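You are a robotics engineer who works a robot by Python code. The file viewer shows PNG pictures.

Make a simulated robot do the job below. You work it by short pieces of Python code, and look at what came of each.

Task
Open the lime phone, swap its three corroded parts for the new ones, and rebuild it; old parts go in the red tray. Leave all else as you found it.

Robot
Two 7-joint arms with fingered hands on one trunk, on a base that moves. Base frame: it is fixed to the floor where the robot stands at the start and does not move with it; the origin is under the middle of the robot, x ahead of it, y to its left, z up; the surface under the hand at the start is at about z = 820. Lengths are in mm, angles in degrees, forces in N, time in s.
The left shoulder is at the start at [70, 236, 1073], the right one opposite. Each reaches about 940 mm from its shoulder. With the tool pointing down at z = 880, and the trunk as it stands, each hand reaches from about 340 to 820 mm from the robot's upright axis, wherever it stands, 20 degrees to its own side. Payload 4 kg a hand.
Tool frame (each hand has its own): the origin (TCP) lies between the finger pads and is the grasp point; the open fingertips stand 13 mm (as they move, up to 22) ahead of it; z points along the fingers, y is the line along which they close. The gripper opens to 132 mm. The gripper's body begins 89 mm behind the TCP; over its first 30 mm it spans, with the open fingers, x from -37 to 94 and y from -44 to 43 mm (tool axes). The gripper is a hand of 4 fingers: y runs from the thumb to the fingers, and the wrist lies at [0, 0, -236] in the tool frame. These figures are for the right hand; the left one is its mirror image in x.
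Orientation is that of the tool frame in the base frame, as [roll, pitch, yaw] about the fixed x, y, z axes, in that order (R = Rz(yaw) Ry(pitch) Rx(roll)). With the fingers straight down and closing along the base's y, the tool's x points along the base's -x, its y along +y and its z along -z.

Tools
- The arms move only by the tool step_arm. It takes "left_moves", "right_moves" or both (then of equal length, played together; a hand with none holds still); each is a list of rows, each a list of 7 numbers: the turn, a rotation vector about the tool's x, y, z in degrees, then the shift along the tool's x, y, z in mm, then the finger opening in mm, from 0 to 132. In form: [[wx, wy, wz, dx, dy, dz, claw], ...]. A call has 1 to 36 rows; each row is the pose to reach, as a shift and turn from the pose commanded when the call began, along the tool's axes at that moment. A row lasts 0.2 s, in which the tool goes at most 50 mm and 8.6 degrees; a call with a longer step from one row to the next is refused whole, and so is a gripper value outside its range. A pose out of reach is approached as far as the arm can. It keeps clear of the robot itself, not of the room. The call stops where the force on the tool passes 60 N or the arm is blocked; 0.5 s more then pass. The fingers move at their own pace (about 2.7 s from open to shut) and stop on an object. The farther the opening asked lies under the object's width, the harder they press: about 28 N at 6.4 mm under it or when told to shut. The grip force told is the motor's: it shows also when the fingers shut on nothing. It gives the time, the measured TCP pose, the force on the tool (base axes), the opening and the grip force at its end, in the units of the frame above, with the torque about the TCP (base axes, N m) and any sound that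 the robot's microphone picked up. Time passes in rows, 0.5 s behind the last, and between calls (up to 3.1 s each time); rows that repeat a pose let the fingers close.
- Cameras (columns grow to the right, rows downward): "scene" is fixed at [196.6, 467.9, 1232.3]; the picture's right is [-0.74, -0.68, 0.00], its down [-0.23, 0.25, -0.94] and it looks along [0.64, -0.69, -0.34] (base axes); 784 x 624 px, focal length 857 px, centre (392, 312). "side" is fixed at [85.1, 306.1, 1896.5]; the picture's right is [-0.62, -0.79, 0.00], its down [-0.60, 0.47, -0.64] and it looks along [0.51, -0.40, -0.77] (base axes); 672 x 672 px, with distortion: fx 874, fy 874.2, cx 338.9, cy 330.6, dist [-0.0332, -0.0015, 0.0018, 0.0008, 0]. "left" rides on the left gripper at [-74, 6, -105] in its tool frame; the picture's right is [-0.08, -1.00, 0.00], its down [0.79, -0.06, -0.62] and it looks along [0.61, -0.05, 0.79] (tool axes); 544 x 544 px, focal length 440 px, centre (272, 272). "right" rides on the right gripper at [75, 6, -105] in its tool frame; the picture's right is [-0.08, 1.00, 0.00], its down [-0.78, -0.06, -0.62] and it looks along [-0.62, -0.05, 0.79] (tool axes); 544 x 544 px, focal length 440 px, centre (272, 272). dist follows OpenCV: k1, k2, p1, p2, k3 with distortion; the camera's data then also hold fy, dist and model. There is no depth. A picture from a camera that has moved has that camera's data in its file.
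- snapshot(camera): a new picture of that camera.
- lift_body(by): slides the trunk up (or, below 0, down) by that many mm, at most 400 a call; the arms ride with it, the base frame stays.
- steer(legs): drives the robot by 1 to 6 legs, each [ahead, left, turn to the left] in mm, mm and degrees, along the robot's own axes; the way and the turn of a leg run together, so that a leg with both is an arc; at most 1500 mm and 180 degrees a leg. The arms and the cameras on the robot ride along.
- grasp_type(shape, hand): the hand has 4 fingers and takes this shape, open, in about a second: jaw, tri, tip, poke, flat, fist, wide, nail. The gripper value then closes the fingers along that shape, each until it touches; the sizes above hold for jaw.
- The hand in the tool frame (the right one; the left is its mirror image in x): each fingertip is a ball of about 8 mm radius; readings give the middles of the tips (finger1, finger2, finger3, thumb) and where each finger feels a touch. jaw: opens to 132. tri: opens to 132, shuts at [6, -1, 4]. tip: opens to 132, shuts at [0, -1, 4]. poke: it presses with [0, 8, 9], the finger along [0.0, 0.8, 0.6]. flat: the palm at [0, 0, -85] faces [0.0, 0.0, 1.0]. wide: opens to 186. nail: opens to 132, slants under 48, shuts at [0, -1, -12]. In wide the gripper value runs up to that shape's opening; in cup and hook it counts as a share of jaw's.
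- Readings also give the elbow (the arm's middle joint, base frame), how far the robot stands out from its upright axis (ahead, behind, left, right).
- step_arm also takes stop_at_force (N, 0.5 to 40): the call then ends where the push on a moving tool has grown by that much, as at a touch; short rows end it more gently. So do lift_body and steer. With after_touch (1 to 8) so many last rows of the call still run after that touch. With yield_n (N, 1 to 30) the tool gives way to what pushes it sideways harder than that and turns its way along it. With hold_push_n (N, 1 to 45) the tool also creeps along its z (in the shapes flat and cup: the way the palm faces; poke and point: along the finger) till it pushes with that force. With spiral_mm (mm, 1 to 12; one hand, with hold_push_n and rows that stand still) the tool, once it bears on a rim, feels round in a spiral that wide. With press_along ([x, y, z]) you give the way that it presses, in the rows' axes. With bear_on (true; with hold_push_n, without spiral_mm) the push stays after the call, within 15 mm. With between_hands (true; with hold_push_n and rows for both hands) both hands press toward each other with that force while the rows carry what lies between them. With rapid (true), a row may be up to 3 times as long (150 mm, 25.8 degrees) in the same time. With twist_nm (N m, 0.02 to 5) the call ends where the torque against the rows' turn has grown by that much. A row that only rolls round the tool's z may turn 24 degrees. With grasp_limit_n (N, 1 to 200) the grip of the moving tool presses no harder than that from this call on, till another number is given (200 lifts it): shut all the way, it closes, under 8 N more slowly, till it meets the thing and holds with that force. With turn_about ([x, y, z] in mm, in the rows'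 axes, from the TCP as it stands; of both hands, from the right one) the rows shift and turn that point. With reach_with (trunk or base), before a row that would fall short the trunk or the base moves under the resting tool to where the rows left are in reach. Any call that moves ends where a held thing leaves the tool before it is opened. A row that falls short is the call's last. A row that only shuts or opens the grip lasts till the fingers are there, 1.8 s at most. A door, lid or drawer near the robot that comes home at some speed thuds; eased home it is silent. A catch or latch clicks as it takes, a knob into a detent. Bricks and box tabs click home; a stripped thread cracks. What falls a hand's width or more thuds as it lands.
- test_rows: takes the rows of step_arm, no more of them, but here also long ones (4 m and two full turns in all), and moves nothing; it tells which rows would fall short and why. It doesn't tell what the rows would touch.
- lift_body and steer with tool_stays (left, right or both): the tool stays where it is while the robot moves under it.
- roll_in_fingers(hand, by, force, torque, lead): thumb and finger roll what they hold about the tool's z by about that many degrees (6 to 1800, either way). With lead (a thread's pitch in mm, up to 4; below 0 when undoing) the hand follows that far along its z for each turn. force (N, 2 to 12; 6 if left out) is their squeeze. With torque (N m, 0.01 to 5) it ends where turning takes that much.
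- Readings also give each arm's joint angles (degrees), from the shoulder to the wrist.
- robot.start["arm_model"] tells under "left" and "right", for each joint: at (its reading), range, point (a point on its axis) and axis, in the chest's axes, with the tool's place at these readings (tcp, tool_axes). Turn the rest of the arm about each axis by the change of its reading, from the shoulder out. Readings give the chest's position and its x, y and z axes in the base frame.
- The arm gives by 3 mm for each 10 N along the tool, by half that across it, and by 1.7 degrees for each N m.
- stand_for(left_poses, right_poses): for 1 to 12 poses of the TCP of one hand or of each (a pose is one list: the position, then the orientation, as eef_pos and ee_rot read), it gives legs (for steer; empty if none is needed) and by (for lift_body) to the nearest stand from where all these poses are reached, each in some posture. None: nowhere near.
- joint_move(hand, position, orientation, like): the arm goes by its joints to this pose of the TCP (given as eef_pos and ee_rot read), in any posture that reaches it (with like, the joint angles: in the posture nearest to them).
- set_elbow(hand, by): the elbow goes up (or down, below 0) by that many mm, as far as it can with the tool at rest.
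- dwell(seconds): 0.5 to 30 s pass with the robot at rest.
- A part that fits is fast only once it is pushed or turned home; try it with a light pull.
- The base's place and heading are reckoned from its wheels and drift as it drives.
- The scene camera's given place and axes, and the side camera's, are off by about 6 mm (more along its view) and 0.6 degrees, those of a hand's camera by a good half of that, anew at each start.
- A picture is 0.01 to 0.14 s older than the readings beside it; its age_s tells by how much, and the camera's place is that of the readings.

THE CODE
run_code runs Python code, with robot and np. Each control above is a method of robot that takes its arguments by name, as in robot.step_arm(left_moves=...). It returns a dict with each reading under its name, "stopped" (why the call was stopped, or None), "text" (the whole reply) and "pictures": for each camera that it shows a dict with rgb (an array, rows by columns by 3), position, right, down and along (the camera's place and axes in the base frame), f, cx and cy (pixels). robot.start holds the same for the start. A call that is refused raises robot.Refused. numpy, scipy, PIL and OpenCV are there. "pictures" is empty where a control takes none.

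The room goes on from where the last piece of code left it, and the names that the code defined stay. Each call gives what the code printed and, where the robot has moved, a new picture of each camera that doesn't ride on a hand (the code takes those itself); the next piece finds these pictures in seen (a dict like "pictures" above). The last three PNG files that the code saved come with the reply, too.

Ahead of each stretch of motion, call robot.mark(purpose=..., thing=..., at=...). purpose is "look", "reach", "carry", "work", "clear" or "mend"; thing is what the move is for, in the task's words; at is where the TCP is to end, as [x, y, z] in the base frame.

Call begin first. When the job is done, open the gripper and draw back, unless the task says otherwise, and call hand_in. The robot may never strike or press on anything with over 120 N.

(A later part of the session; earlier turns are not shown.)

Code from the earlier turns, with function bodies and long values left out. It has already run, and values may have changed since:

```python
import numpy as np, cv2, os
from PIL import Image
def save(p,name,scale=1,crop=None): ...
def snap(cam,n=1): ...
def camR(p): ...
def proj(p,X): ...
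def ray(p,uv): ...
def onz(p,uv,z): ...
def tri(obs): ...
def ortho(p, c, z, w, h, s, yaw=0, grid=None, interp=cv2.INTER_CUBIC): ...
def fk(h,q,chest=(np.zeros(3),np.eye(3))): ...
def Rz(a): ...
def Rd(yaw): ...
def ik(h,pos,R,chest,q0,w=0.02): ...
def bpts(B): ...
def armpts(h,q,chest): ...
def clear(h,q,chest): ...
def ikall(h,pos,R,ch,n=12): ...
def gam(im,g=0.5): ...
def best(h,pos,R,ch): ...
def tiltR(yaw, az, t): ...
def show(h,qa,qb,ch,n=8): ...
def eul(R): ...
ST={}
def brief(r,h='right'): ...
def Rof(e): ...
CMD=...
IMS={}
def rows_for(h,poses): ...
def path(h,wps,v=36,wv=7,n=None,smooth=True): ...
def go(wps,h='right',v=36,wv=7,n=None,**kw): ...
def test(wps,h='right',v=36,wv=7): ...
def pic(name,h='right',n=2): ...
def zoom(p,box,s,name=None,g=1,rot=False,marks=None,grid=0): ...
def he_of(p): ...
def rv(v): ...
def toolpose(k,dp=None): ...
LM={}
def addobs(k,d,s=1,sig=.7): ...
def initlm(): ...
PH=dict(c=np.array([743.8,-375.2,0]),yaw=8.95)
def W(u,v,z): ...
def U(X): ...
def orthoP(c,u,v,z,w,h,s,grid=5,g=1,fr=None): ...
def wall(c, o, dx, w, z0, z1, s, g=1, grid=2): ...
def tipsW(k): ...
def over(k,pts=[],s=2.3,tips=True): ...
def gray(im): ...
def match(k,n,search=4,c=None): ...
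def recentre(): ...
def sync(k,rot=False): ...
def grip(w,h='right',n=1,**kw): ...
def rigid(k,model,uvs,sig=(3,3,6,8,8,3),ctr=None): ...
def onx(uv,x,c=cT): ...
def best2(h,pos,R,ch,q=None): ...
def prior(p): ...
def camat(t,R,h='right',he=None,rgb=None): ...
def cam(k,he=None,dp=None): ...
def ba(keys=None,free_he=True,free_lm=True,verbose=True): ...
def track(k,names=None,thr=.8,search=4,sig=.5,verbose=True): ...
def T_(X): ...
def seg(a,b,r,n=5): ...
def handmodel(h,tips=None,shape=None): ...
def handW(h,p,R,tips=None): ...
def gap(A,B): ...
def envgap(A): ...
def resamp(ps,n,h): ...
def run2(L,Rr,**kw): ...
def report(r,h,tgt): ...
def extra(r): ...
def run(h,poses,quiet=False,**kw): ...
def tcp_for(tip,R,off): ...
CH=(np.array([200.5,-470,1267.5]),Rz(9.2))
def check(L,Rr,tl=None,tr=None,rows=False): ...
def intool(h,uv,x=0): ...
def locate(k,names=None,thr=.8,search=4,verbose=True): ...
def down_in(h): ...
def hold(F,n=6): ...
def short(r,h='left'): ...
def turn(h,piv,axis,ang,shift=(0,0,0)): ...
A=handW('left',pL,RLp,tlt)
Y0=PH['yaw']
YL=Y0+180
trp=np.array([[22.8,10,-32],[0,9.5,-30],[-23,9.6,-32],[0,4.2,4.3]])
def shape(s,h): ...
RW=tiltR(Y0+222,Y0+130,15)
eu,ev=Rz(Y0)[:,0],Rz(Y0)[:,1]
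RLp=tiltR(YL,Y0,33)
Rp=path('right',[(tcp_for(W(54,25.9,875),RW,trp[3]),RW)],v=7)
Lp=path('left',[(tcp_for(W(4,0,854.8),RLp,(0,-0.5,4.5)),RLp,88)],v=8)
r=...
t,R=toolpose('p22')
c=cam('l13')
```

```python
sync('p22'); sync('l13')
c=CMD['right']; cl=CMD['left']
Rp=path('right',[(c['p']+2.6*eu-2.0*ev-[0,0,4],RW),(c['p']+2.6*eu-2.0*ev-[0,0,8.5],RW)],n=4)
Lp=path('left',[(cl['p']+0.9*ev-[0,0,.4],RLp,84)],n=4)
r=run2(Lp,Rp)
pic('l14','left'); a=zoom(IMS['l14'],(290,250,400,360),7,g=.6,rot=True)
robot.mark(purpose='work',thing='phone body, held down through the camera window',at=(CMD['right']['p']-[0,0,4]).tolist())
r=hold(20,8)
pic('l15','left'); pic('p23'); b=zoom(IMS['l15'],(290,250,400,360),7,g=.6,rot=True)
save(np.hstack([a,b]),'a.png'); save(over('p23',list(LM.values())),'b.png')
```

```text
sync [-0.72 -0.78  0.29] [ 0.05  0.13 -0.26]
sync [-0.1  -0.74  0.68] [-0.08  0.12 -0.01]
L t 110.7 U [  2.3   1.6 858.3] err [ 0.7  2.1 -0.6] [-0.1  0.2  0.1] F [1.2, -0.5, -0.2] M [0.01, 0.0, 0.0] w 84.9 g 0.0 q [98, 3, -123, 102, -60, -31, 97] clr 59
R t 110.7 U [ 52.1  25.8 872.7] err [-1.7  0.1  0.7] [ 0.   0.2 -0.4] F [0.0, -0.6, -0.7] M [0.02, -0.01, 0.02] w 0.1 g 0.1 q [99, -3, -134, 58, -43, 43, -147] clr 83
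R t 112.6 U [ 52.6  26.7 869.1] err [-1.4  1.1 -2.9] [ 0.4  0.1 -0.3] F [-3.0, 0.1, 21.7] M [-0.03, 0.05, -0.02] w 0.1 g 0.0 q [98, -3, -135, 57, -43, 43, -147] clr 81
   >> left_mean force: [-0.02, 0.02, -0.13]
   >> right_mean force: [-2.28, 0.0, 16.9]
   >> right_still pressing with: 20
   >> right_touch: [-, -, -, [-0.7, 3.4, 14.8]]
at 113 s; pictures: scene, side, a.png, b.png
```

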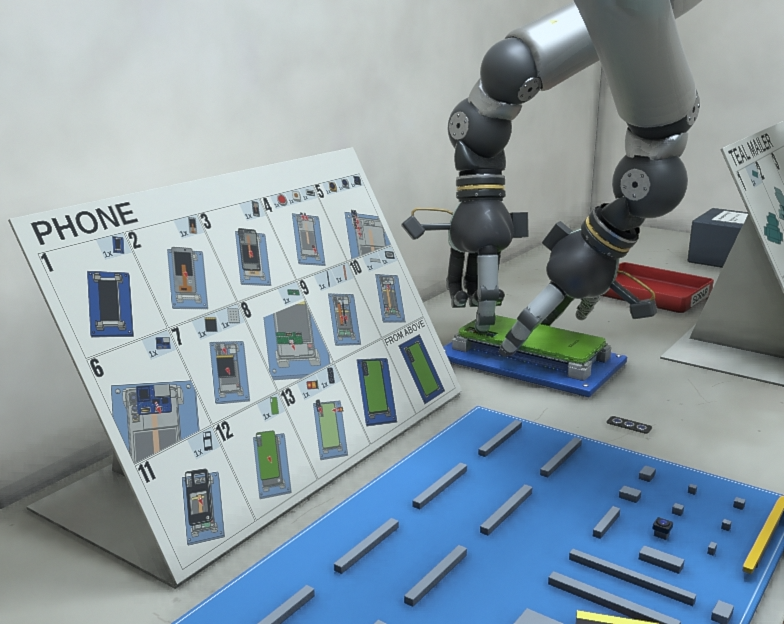

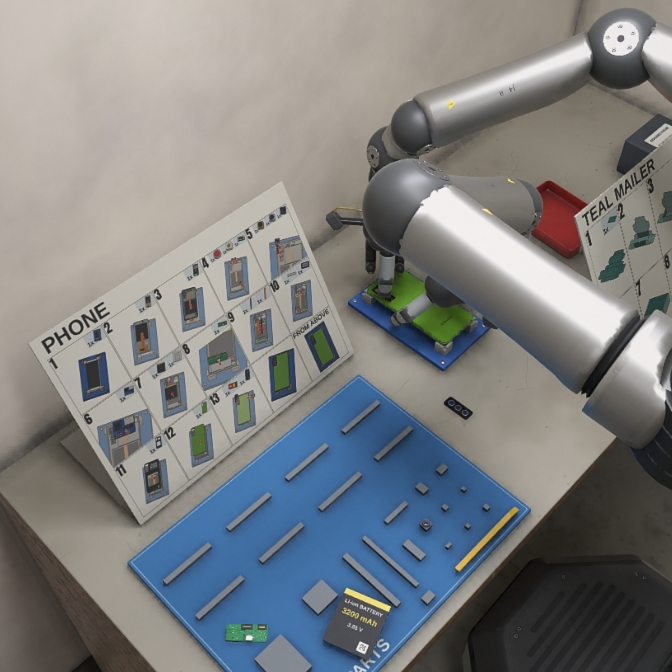

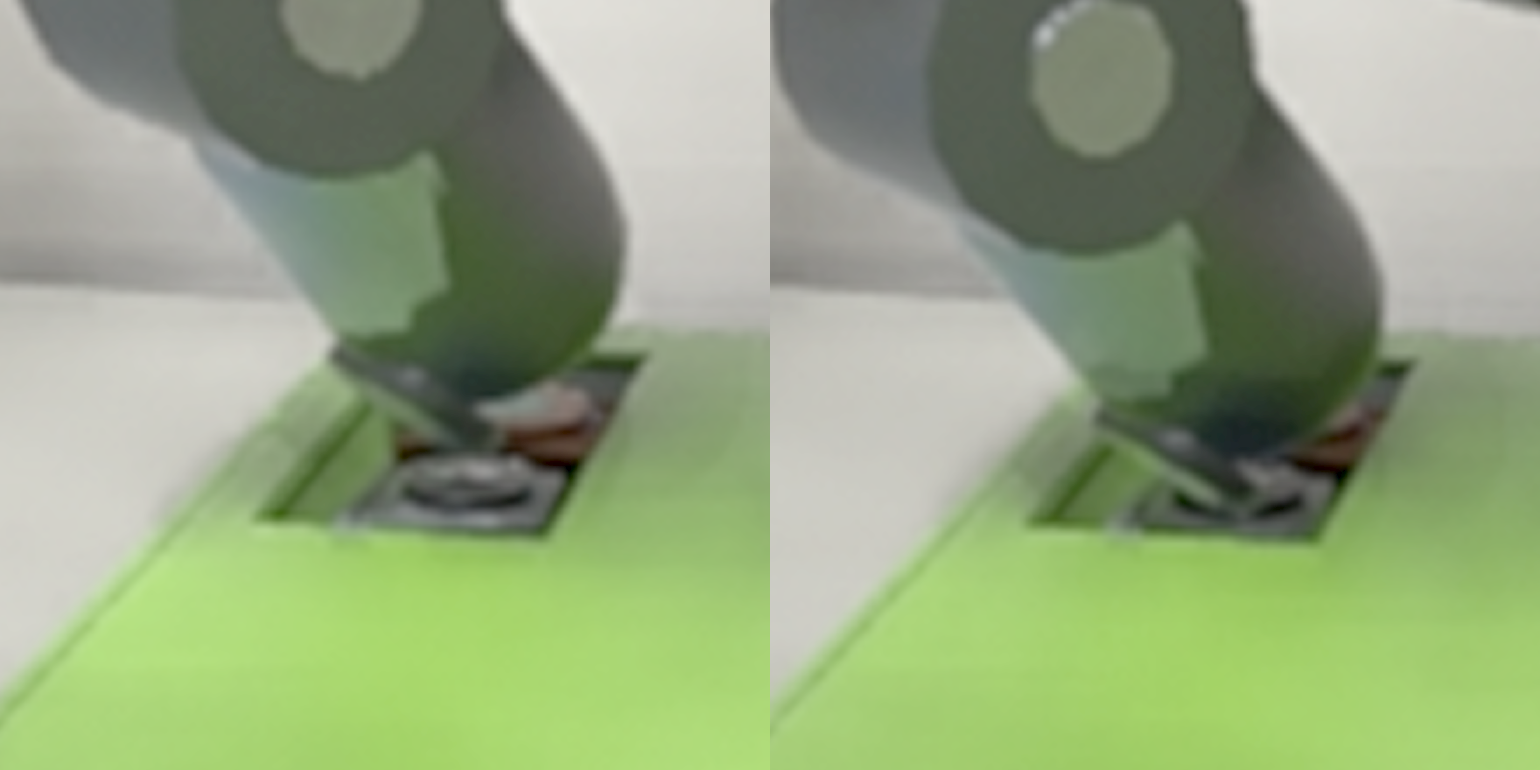

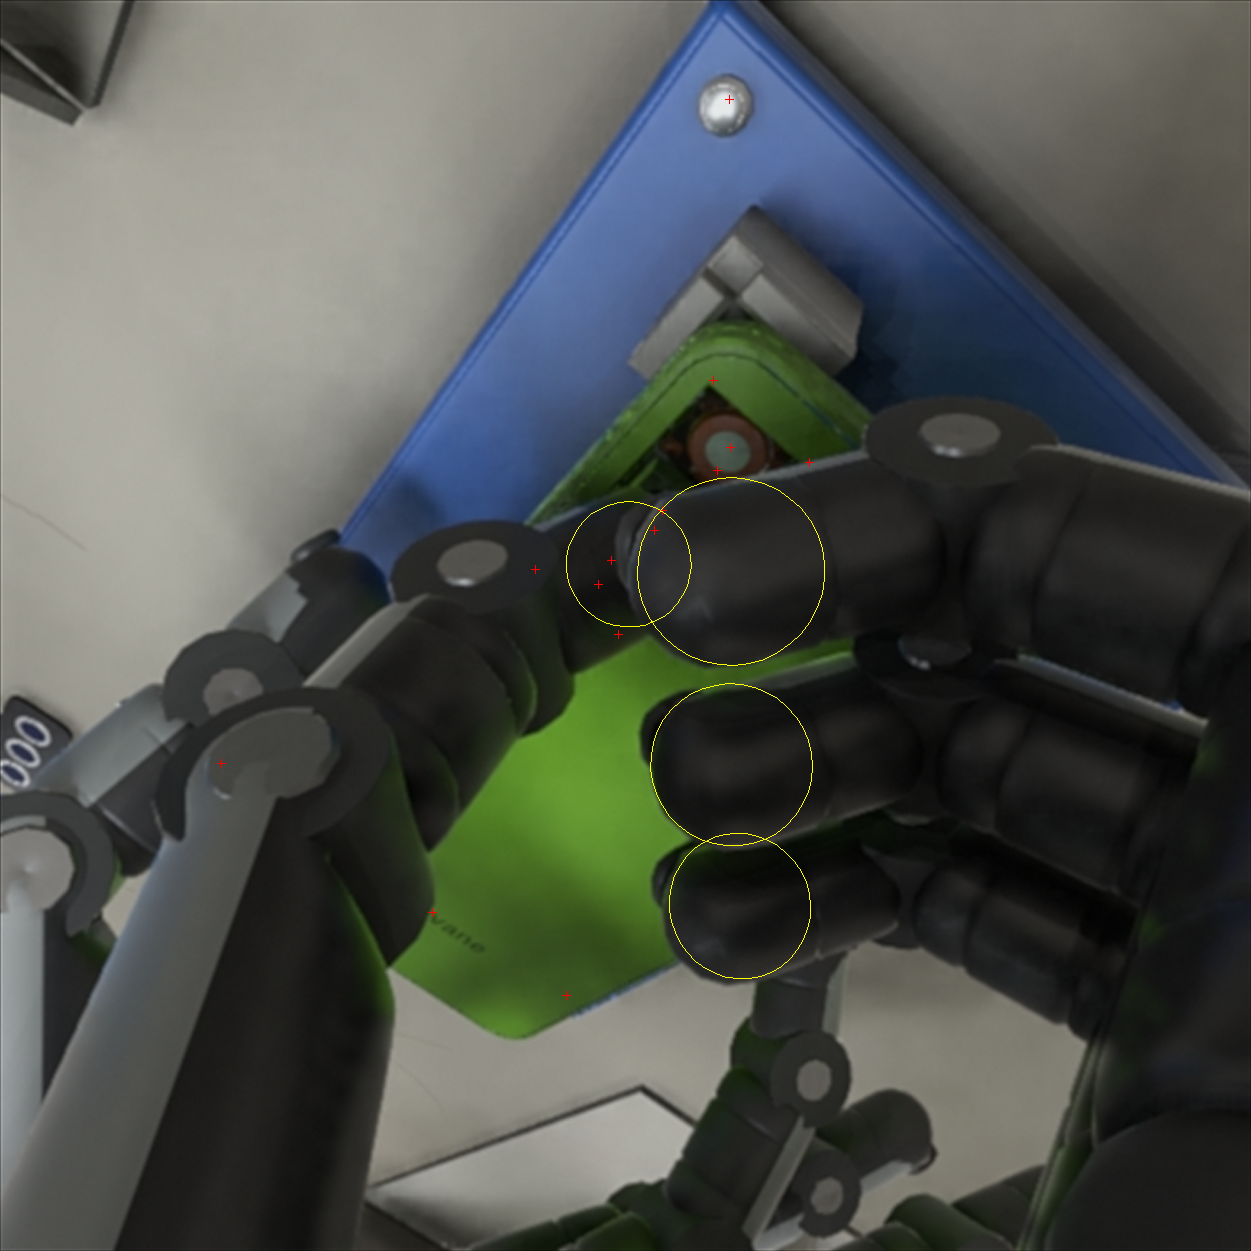

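```python
robot.mark(purpose='work',thing='back cover of the lime phone',at=(CMD['left']['p']+[0,0,4]).tolist())
c=CMD['left']; r=run('left',[(c['p'],c['R'],60)]*3,grasp_limit_n=8,quiet=True); short(r); print(r['left_fingertips'])
pic('l16','left'); ims=[]
for i in range(5):
    c=CMD['left']; r=run('left',[(c['p']+[0,0,1.0],c['R'],60)]*2,quiet=True); short(r)
    if 'heard' in r['text'] or r['left_gripper_force']<4: break
pic('l17','left'); save(np.hstack([zoom(IMS[k],(60,150,544,400),1.5,g=.7,rot=True) for k in('l16','l17')]),'a.png')
save(zoom(snap('scene',3)[0],(445,305,625,385),8),'b.png')
```

```text
U [  1.7   1.  859.3] F [0.1, -3.0, -0.6] w 72.8 g 8.6 oF 18.7 ['left_mean force: [0.28, -1.26, -0.18]', 'left_touch: [-, [0.2, 39.0, 5.0], -, [-0.3, -38.4, 3.8]]']
[[-22.5, 83.2, 2.3], [-0.1, 44.8, 4.4], [23.0, 81.9, 2.0], [0.0, -45.7, 4.2]]
U [  2.4  -1.  859.4] F [-0.8, -1.9, -3.7] w 85.0 g 8.2 oF 19.7 ['left_touch: [-, [0.3, 39.0, 4.6], -, [-0.2, -37.7, 3.6]]']
U [  2.4  -1.1 859.6] F [0.4, -0.9, -4.1] w 85.0 g 8.1 oF 18.6 ['left_touch: [-, [0.6, 39.2, 4.9], -, [-0.7, -38.0, 4.2]]']
U [  1.5  -1.3 862.4] F [0.7, -1.8, -4.6] w 84.9 g 7.3 oF 18.0 ['left_touch: [-, [-0.1, 38.0, 5.1], -, [-1.1, -38.1, 5.3]]']
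U [  3.2   0.6 863.7] F [-0.1, -2.7, -2.6] w 84.8 g 8.2 oF 18.1 ['left_touch: [-, [-0.5, 39.0, 5.6], -, [-2.5, -38.4, 6.8]]']
U [  3.2   0.7 863.6] F [-1.2, -3.2, -3.3] w 84.8 g 7.8 oF 19.0 ['left_touch: [-, [-0.1, 39.2, 5.6], -, [-2.1, -38.2, 6.6]]']
at 117 s; pictures: scene, side, a.png, b.png
```

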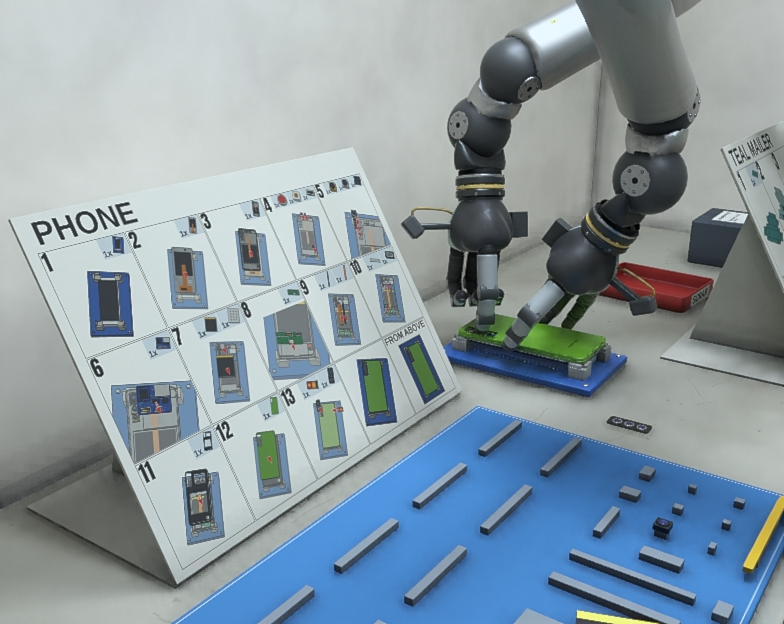

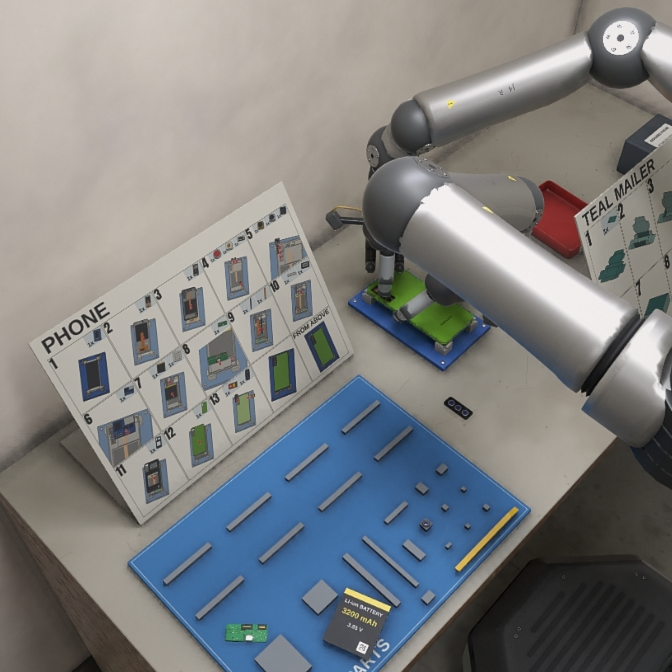

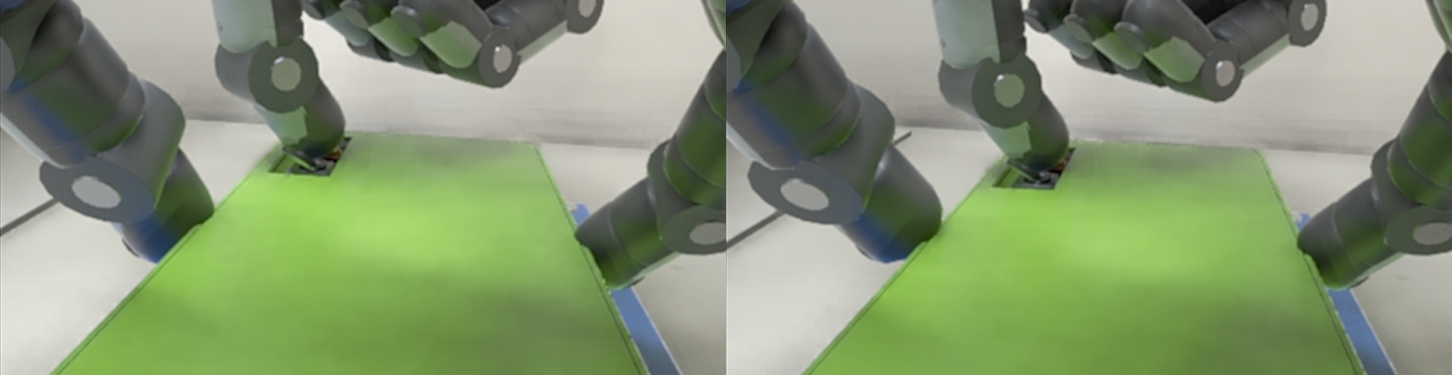

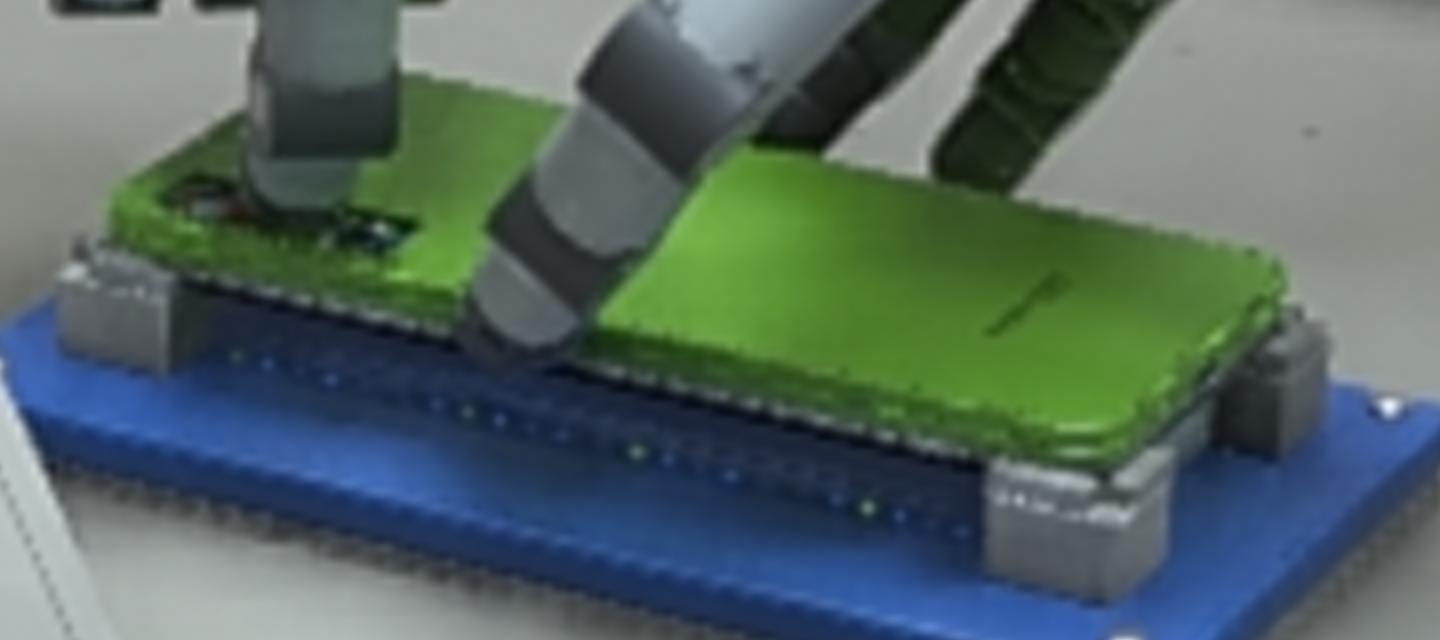

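```python
import inspect
pic('l18','left',3); pic('p24','right',3)
sc,_=snap('scene',3); sd,_=snap('side',3)
a=zoom(IMS['l18'],(0,0,544,544),1.6,g=0.8); b=zoom(IMS['p24'],(0,0,544,544),1.6,g=0.8)
Image.fromarray(np.hstack([a,b])).save('a.png')
save(sc,'b.png',1.5); save(sd,'c.png',1.5)
```

```text
at 117 s; pictures: a.png, b.png, c.png
```

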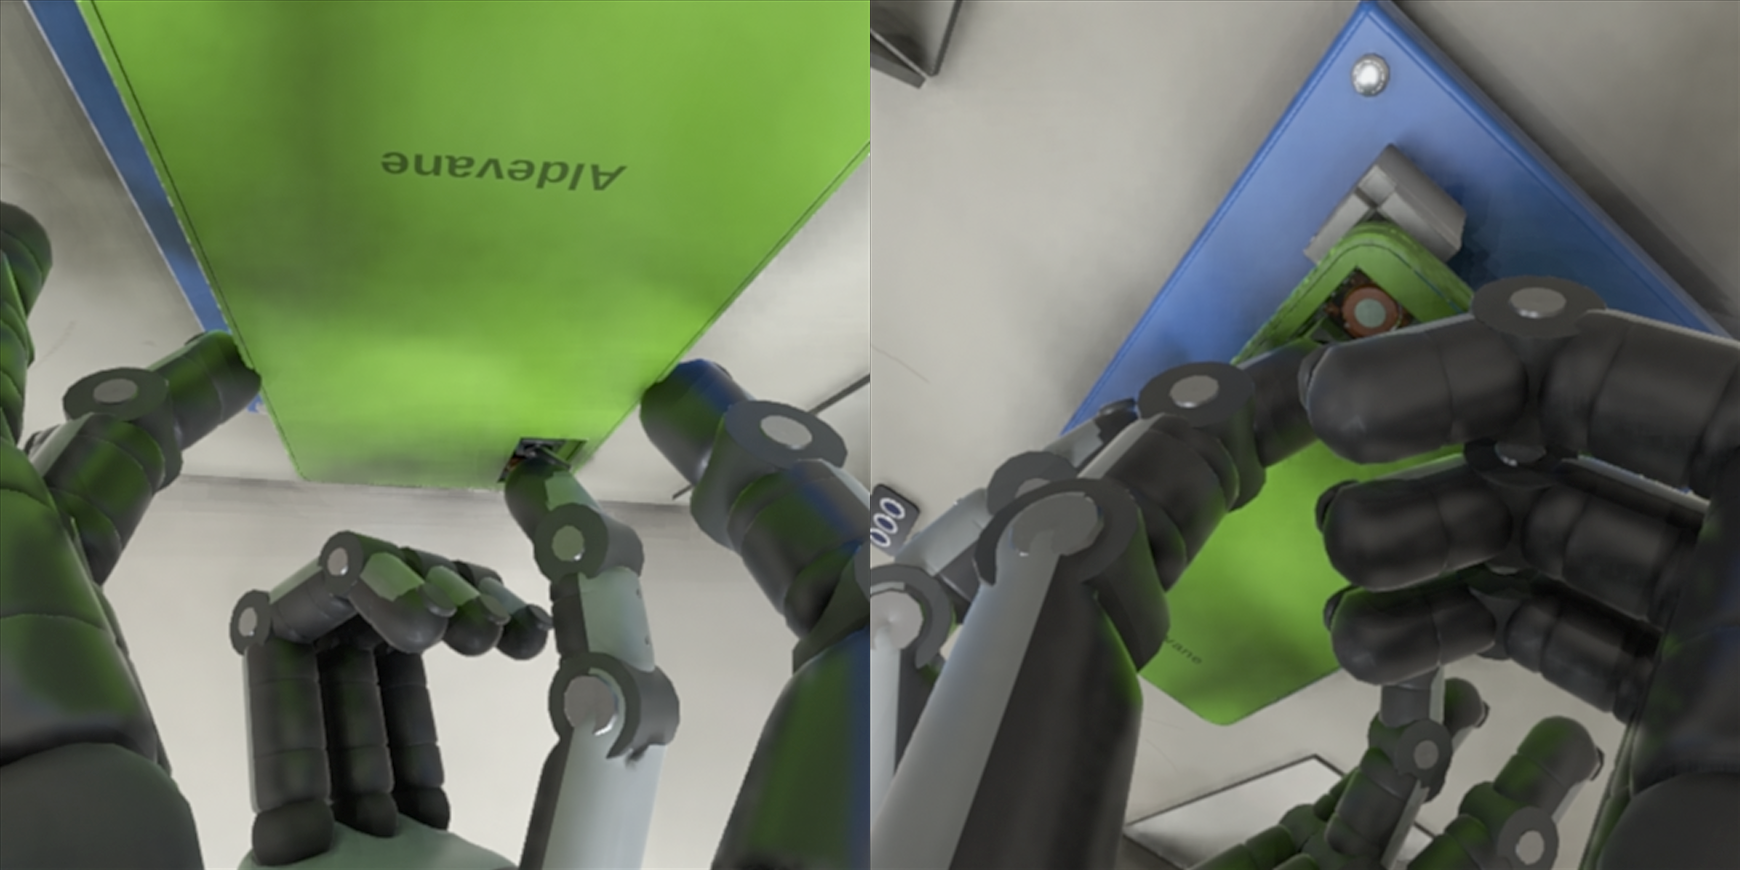

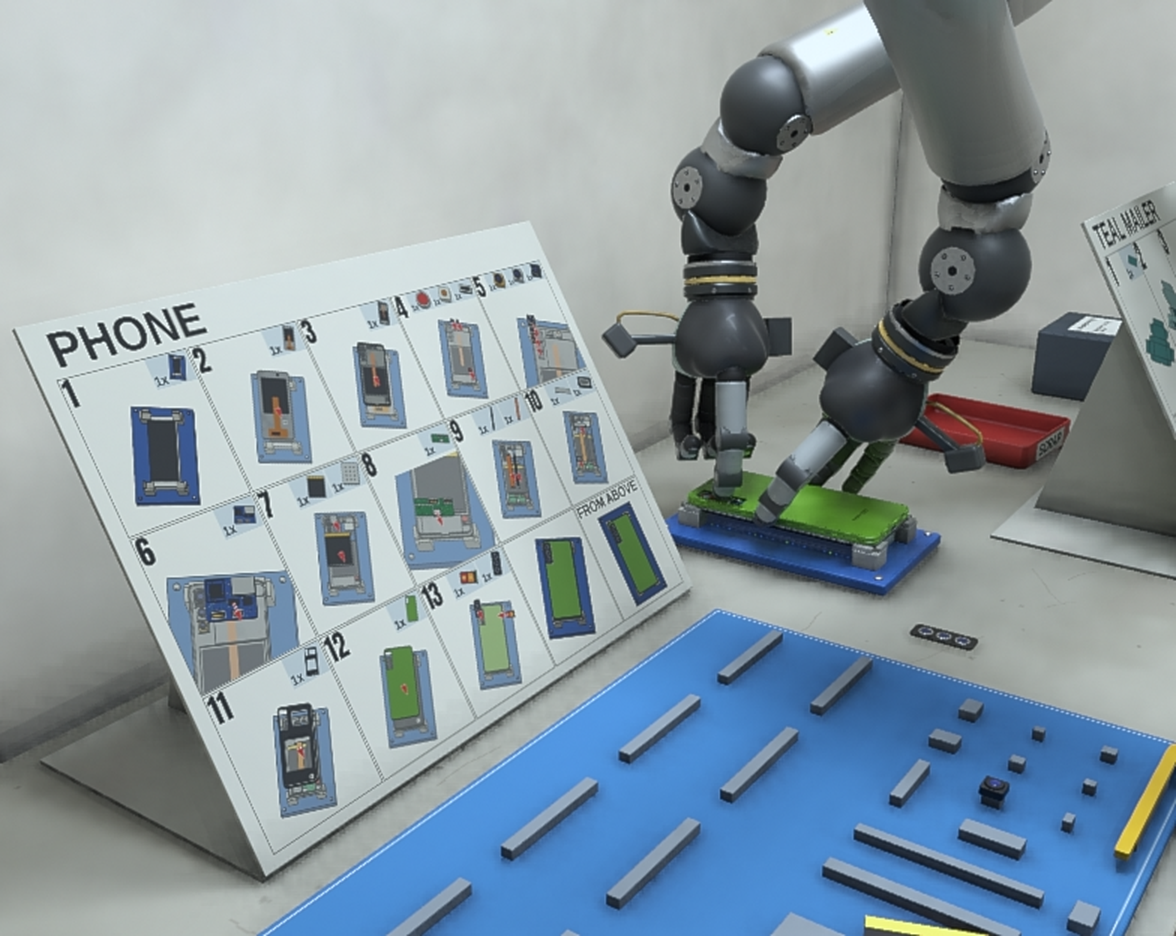

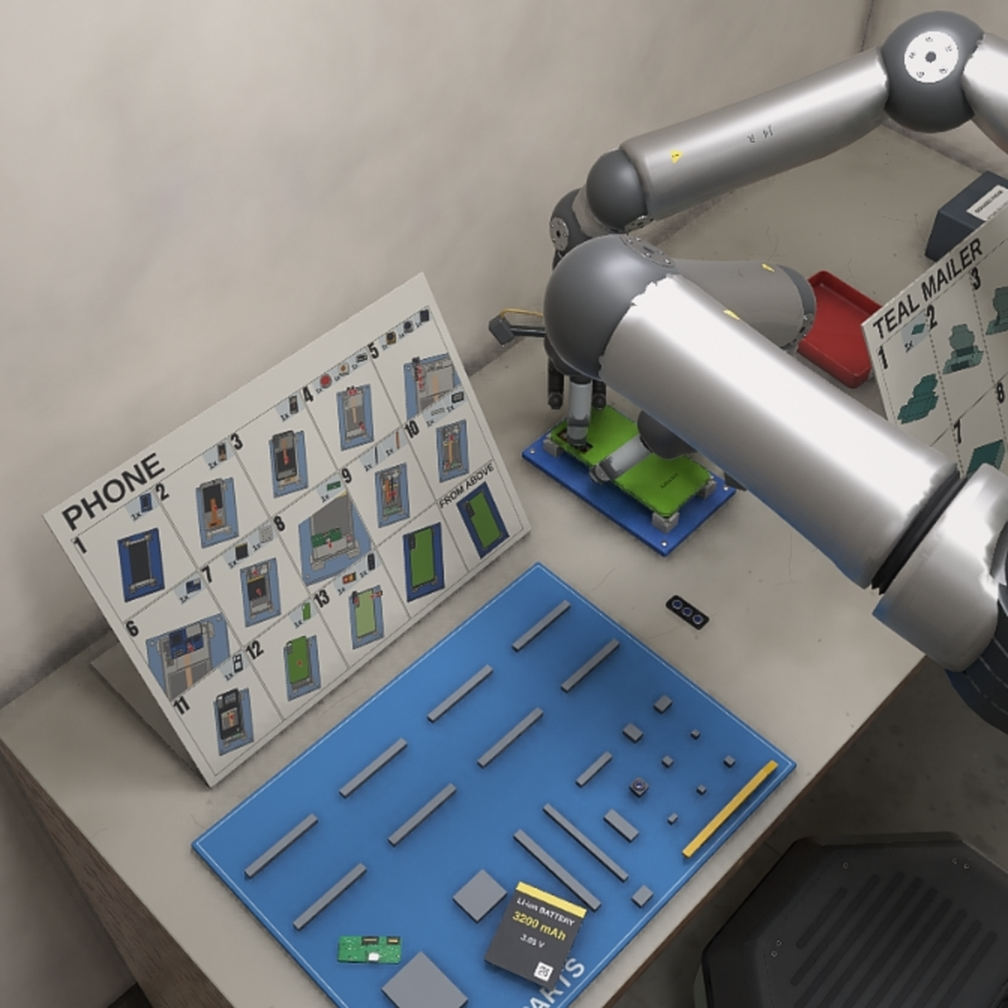

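```python
tl=np.array(ST['left_fingertips']); tr=np.array(ST['right_fingertips'])
print(tl, ST['left_width'], ST['left_contact_force'], ST['right_contact_force'])
RLp=CMD['left']['R']; RW=CMD['right']['R']
print([U(CMD['left']['p']+RLp@t).round(1) for t in tl])
for pitch in (33,40,45):
  for u in (2,10,20,30,40):
    R=tiltR(YL,Y0,pitch)
    p=tcp_for(W(u,0,852.5),R,(0,0,4.5))
    A=handW('left',p,R,tl); B=handW('right',CMD['right']['p'],RW,tr)
    b=best2('left',p,R,CH,ST['left_joint angles'])
    print(pitch,u,round(gap(A,B),1),round(envgap(A),1),[U(p+R@t).round(0) for t in tl[[0,2]]])
```

```text
[[-22.6  78.6   2.8]
 [ -0.1  44.8   4.4]
 [ 22.6  76.8   4.3]
 [  0.3 -45.    3.9]] 84.8 [-1.2, -3.2, -3.3] [-2.1, -0.9, 19.0]
[array([-16.1, -78.9, 849.2]), array([  3.7, -45.1, 860.1]), array([ 22.6, -77.1, 872.6]), array([  3.7,  44.7, 860.7])]
33 2 34.1 68.7 [array([-18., -79., 842.]), array([ 21., -77., 865.])]
33 10 27.1 72.2 [array([-10., -79., 842.]), array([ 29., -77., 865.])]
33 20 18.7 74.8 [array([  0., -79., 842.]), array([ 39., -77., 865.])]
33 30 10.0 72.1 [array([ 10., -79., 842.]), array([ 49., -77., 865.])]
33 40 -0.0 69.4 [array([ 20., -79., 842.]), array([ 59., -77., 865.])]
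40 2 34.1 63.3 [array([-16., -79., 839.]), array([ 19., -77., 867.])]
40 10 27.2 66.3 [array([ -8., -79., 839.]), array([ 27., -77., 867.])]
40 20 18.8 70.4 [array([  2., -79., 839.]), array([ 37., -77., 867.])]
40 30 11.0 72.5 [array([ 12., -79., 839.]), array([ 47., -77., 867.])]
40 40 4.7 69.9 [array([ 22., -79., 839.]), array([ 57., -77., 867.])]
45 2 34.2 60.8 [array([-15., -79., 838.]), array([ 18., -77., 869.])]
45 10 27.3 63.4 [array([ -7., -79., 838.]), array([ 26., -77., 869.])]
45 20 18.9 67.1 [array([  3., -79., 838.]), array([ 36., -77., 869.])]
45 30 11.0 71.4 [array([ 13., -79., 838.]), array([ 46., -77., 869.])]
45 40 4.7 70.1 [array([ 23., -79., 838.]), array([ 56., -77., 869.])]
at 117 s; pictures: none, as the robot has not moved
```

```python
import time
print(locate('l18'))
tgt=tcp_for(W(24,0.3,853.0),RLp,(0,0,4.5))
robot.mark(purpose='mend',thing='back cover of the lime phone',at=[float(x) for x in tgt])
c=CMD['left']
r=run('left',[(c['p'],RLp,92)]+[(c['p']+(tgt-c['p'])*f,RLp,92) for f in (.15,.45,.8,1,1)])
print(r['left_fingertips'], r['right_contact_force'])
pic('l19','left',2); pic('p25','right',2)
sc,_=snap('scene',3)
a=zoom(IMS['l19'],(0,0,544,544),1.6,g=0.8); b=zoom(IMS['p25'],(0,0,544,544),1.6,g=0.8)
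Image.fromarray(np.hstack([a,b])).save('a.png')
zoom(sc,(430,280,650,410),6,'b.png')
```

```text
l18 D2(-1.7,-0.2)0.80
l18 [ 0.24  0.6   0.35  0.   -0.03  0.05] n 1 rms px 0.21 []
  tool U [  2.66   1.63 864.41] rot err [0.09 0.12 0.07]
(array([ 747.83, -380.46,  864.41]), array([[ 0.83,  0.15,  0.54],
       [ 0.13, -0.99,  0.09],
       [ 0.54, -0.  , -0.84]]))
L t 120.9 U [ 23.3   0.5 856.7] err [ 1.7  0.5 -0.1] [ 0.1  0.1 -0. ] F [0.1, 0.3, -0.1] M [0.03, 0.04, -0.04] w 93.1 g 0.1 q [97, 3, -124, 98, -57, -30, 93] clr 67
   >> right_still pressing with: 20
   >> right_touch: [-, -, -, [-1.7, 4.6, 14.0]]
[[-22.3, 103.1, -12.2], [-0.1, 54.1, 6.1], [23.2, 102.9, -12.1], [0.1, -56.1, 3.6]] [-2.5, 0.0, 19.9]
at 121 s; pictures: scene, side, a.png, b.png
```

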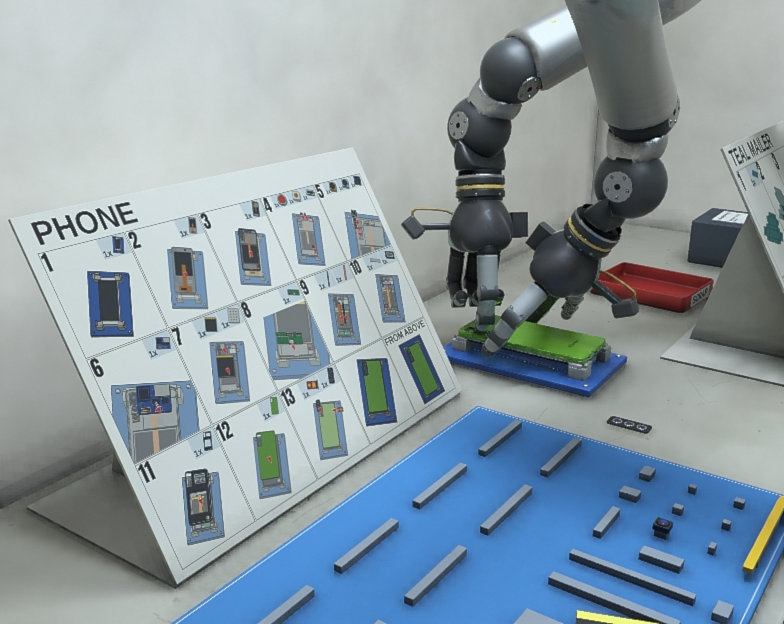

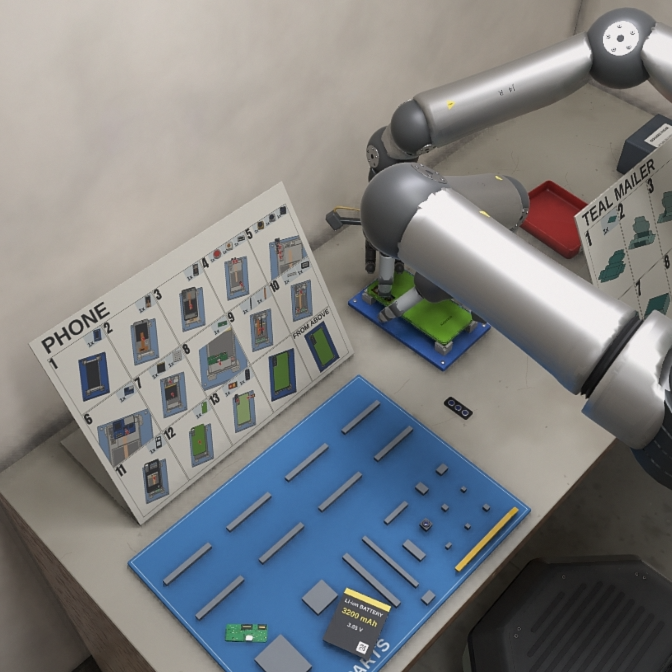

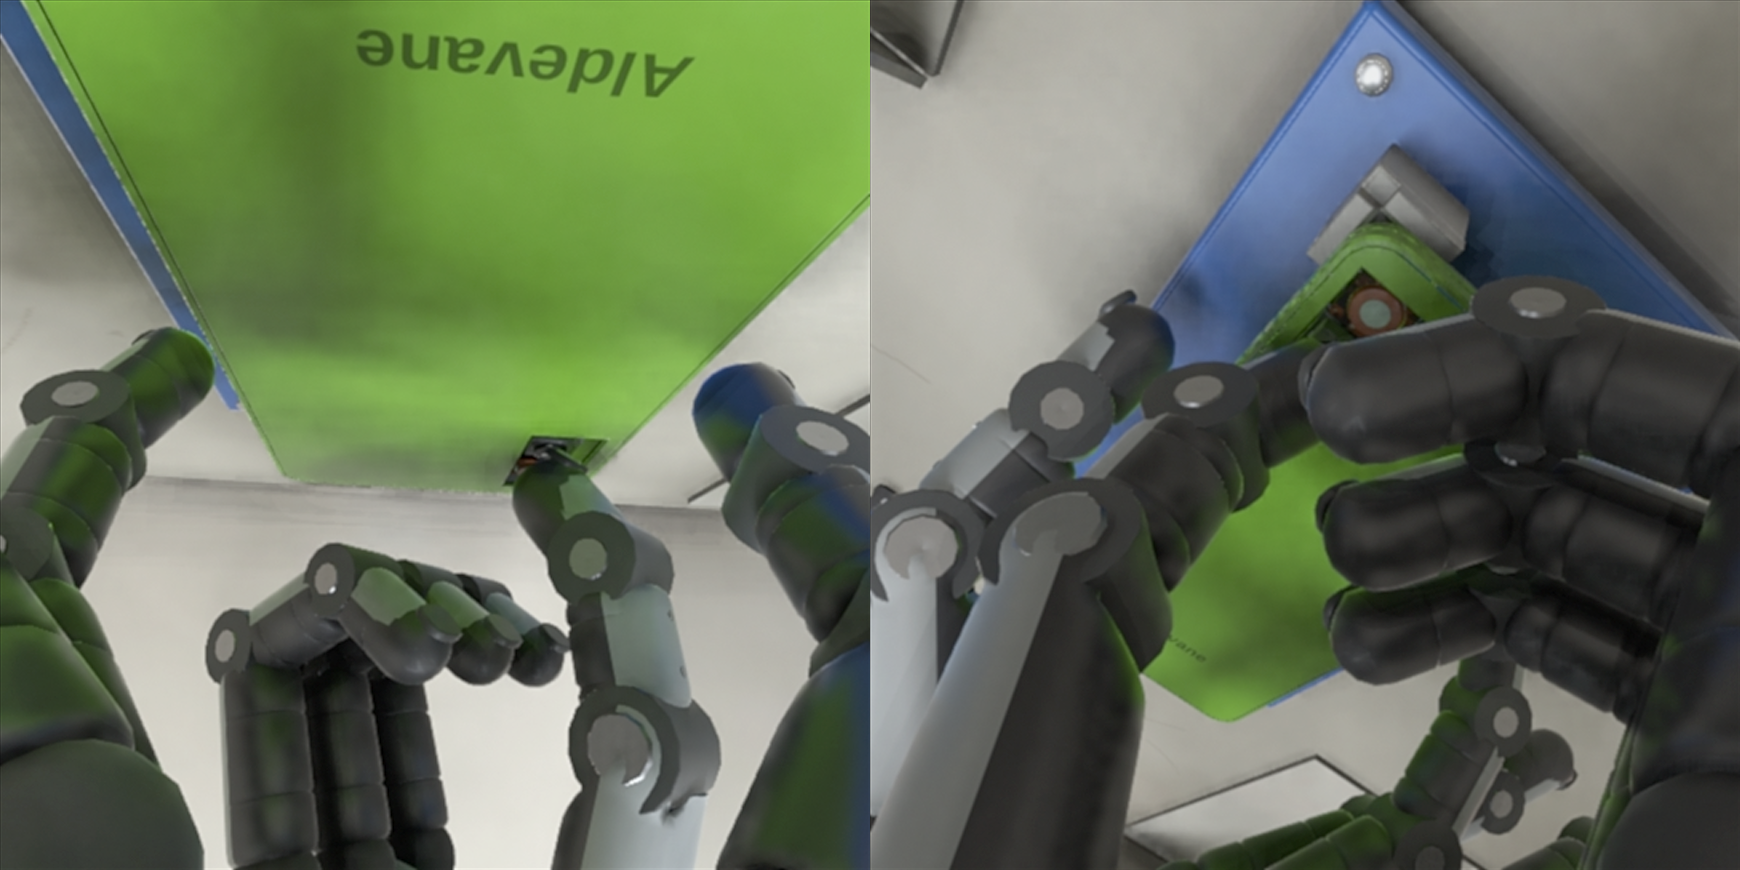

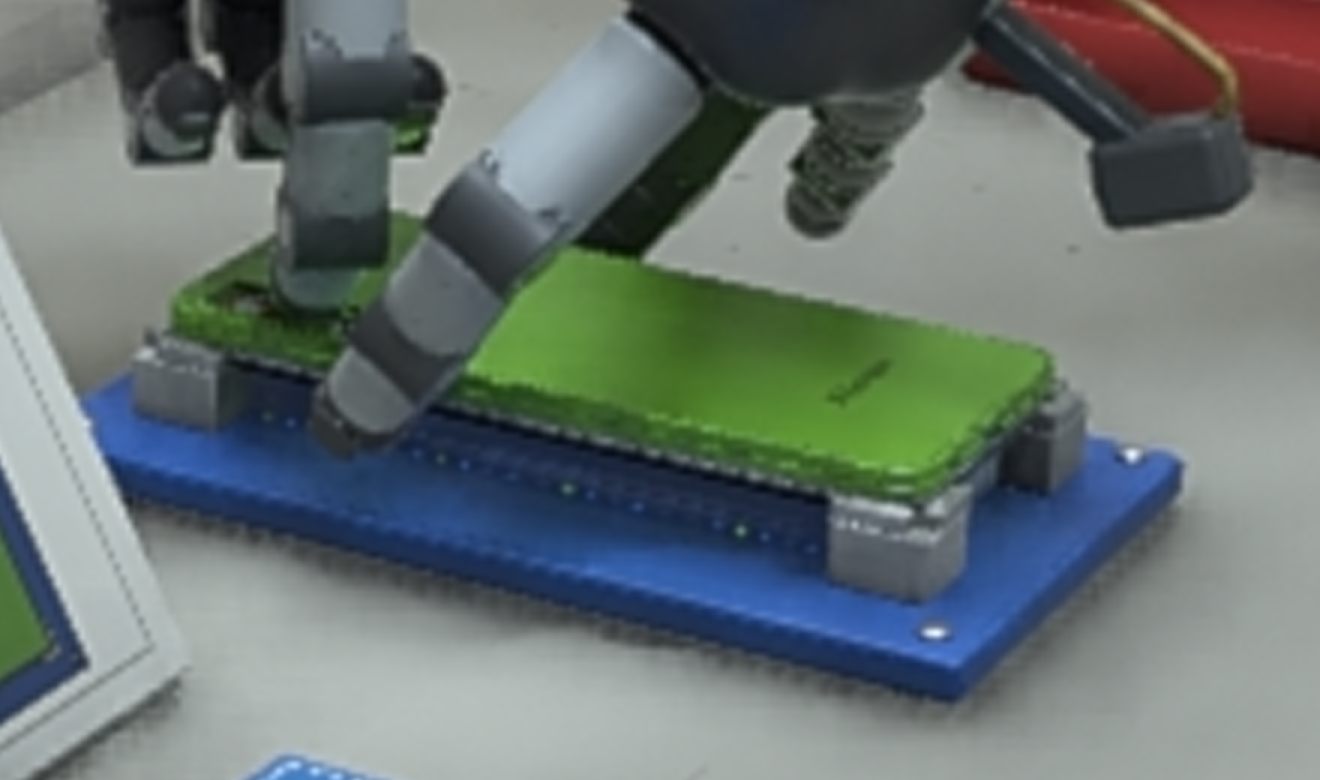

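```python
robot.mark(purpose='work',thing='hold the lime phone down through the camera window',at=[float(x) for x in CMD['right']['p']])
r=hold(28,5)
robot.mark(purpose='reach',thing='back cover of the lime phone',at=[float(x) for x in CMD['left']['p']])
r=grip(55,'left',3,grasp_limit_n=13); short(r)
pic('l20','left',2); pic('p26','right',2)
sc,_=snap('scene',3)
a=zoom(IMS['l20'],(0,0,544,544),1.6,g=0.8); b=zoom(IMS['p26'],(0,0,544,544),1.6,g=0.8)
Image.fromarray(np.hstack([a,b])).save('a.png')
zoom(sc,(430,280,650,410),6,'b.png')
print([U(CMD['left']['p']+RLp@t).round(1) for t in np.array(r['left_fingertips'])])
```

```text
R t 122.2 U [ 53.1  26.7 867.9] err [ 0.6  0.  -1.2] [ 0.4  0.2 -0.2] F [-4.4, -1.3, 28.2] M [-0.06, 0.03, 0.0] w 0.1 g 0.0 q [98, -4, -135, 56, -43, 43, -147] clr 82
   >> left_mean force: [0.1, 0.28, 0.0]
   >> right_mean force: [-3.6, -1.27, 26.06]
   >> right_still pressing with: 28
   >> right_touch: [-, -, -, [-0.4, 4.5, 13.6]]
L t 124.2 U [ 21.8  -0.6 857. ] err [ 0.4 -0.8  0.2] [-0.   0.1 -0.1] F [0.2, -2.4, 0.2] M [0.0, -0.01, -0.04] w 72.1 g 13.3 q [97, 3, -123, 98, -57, -30, 93] clr 67
   >> left_mean force: [0.38, -1.81, -0.23]
   >> left_touch: [-, [0.3, 38.8, 5.4], -, [-0.2, -39.3, 4.1]]
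   >> right_mean force: [-4.07, -1.28, 28.51]
   >> right_still pressing with: 28
   >> right_touch: [-, -, -, [-0.9, 3.5, 14.1]]
   tips [[-22.4, 82.1, 1.6], [0.1, 44.0, 4.7], [23.4, 81.7, 2.8], [0.0, -46.1, 4.3]]
U [ 21.8  -0.6 857. ] F [0.2, -2.4, 0.2] w 72.1 g 13.3 oF 27.6 ['left_mean force: [0.38, -1.81, -0.23]', 'left_touch: [-, [0.3, 38.8, 5.4], -, [-0.2, -39.3, 4.1]]']
[array([  3.6, -81.8, 843.2]), array([ 24.2, -43.7, 852.9]), array([ 42.7, -81.4, 867.2]), array([ 23.9,  46.4, 853.2])]
at 124 s; pictures: scene, side, a.png, b.png
```

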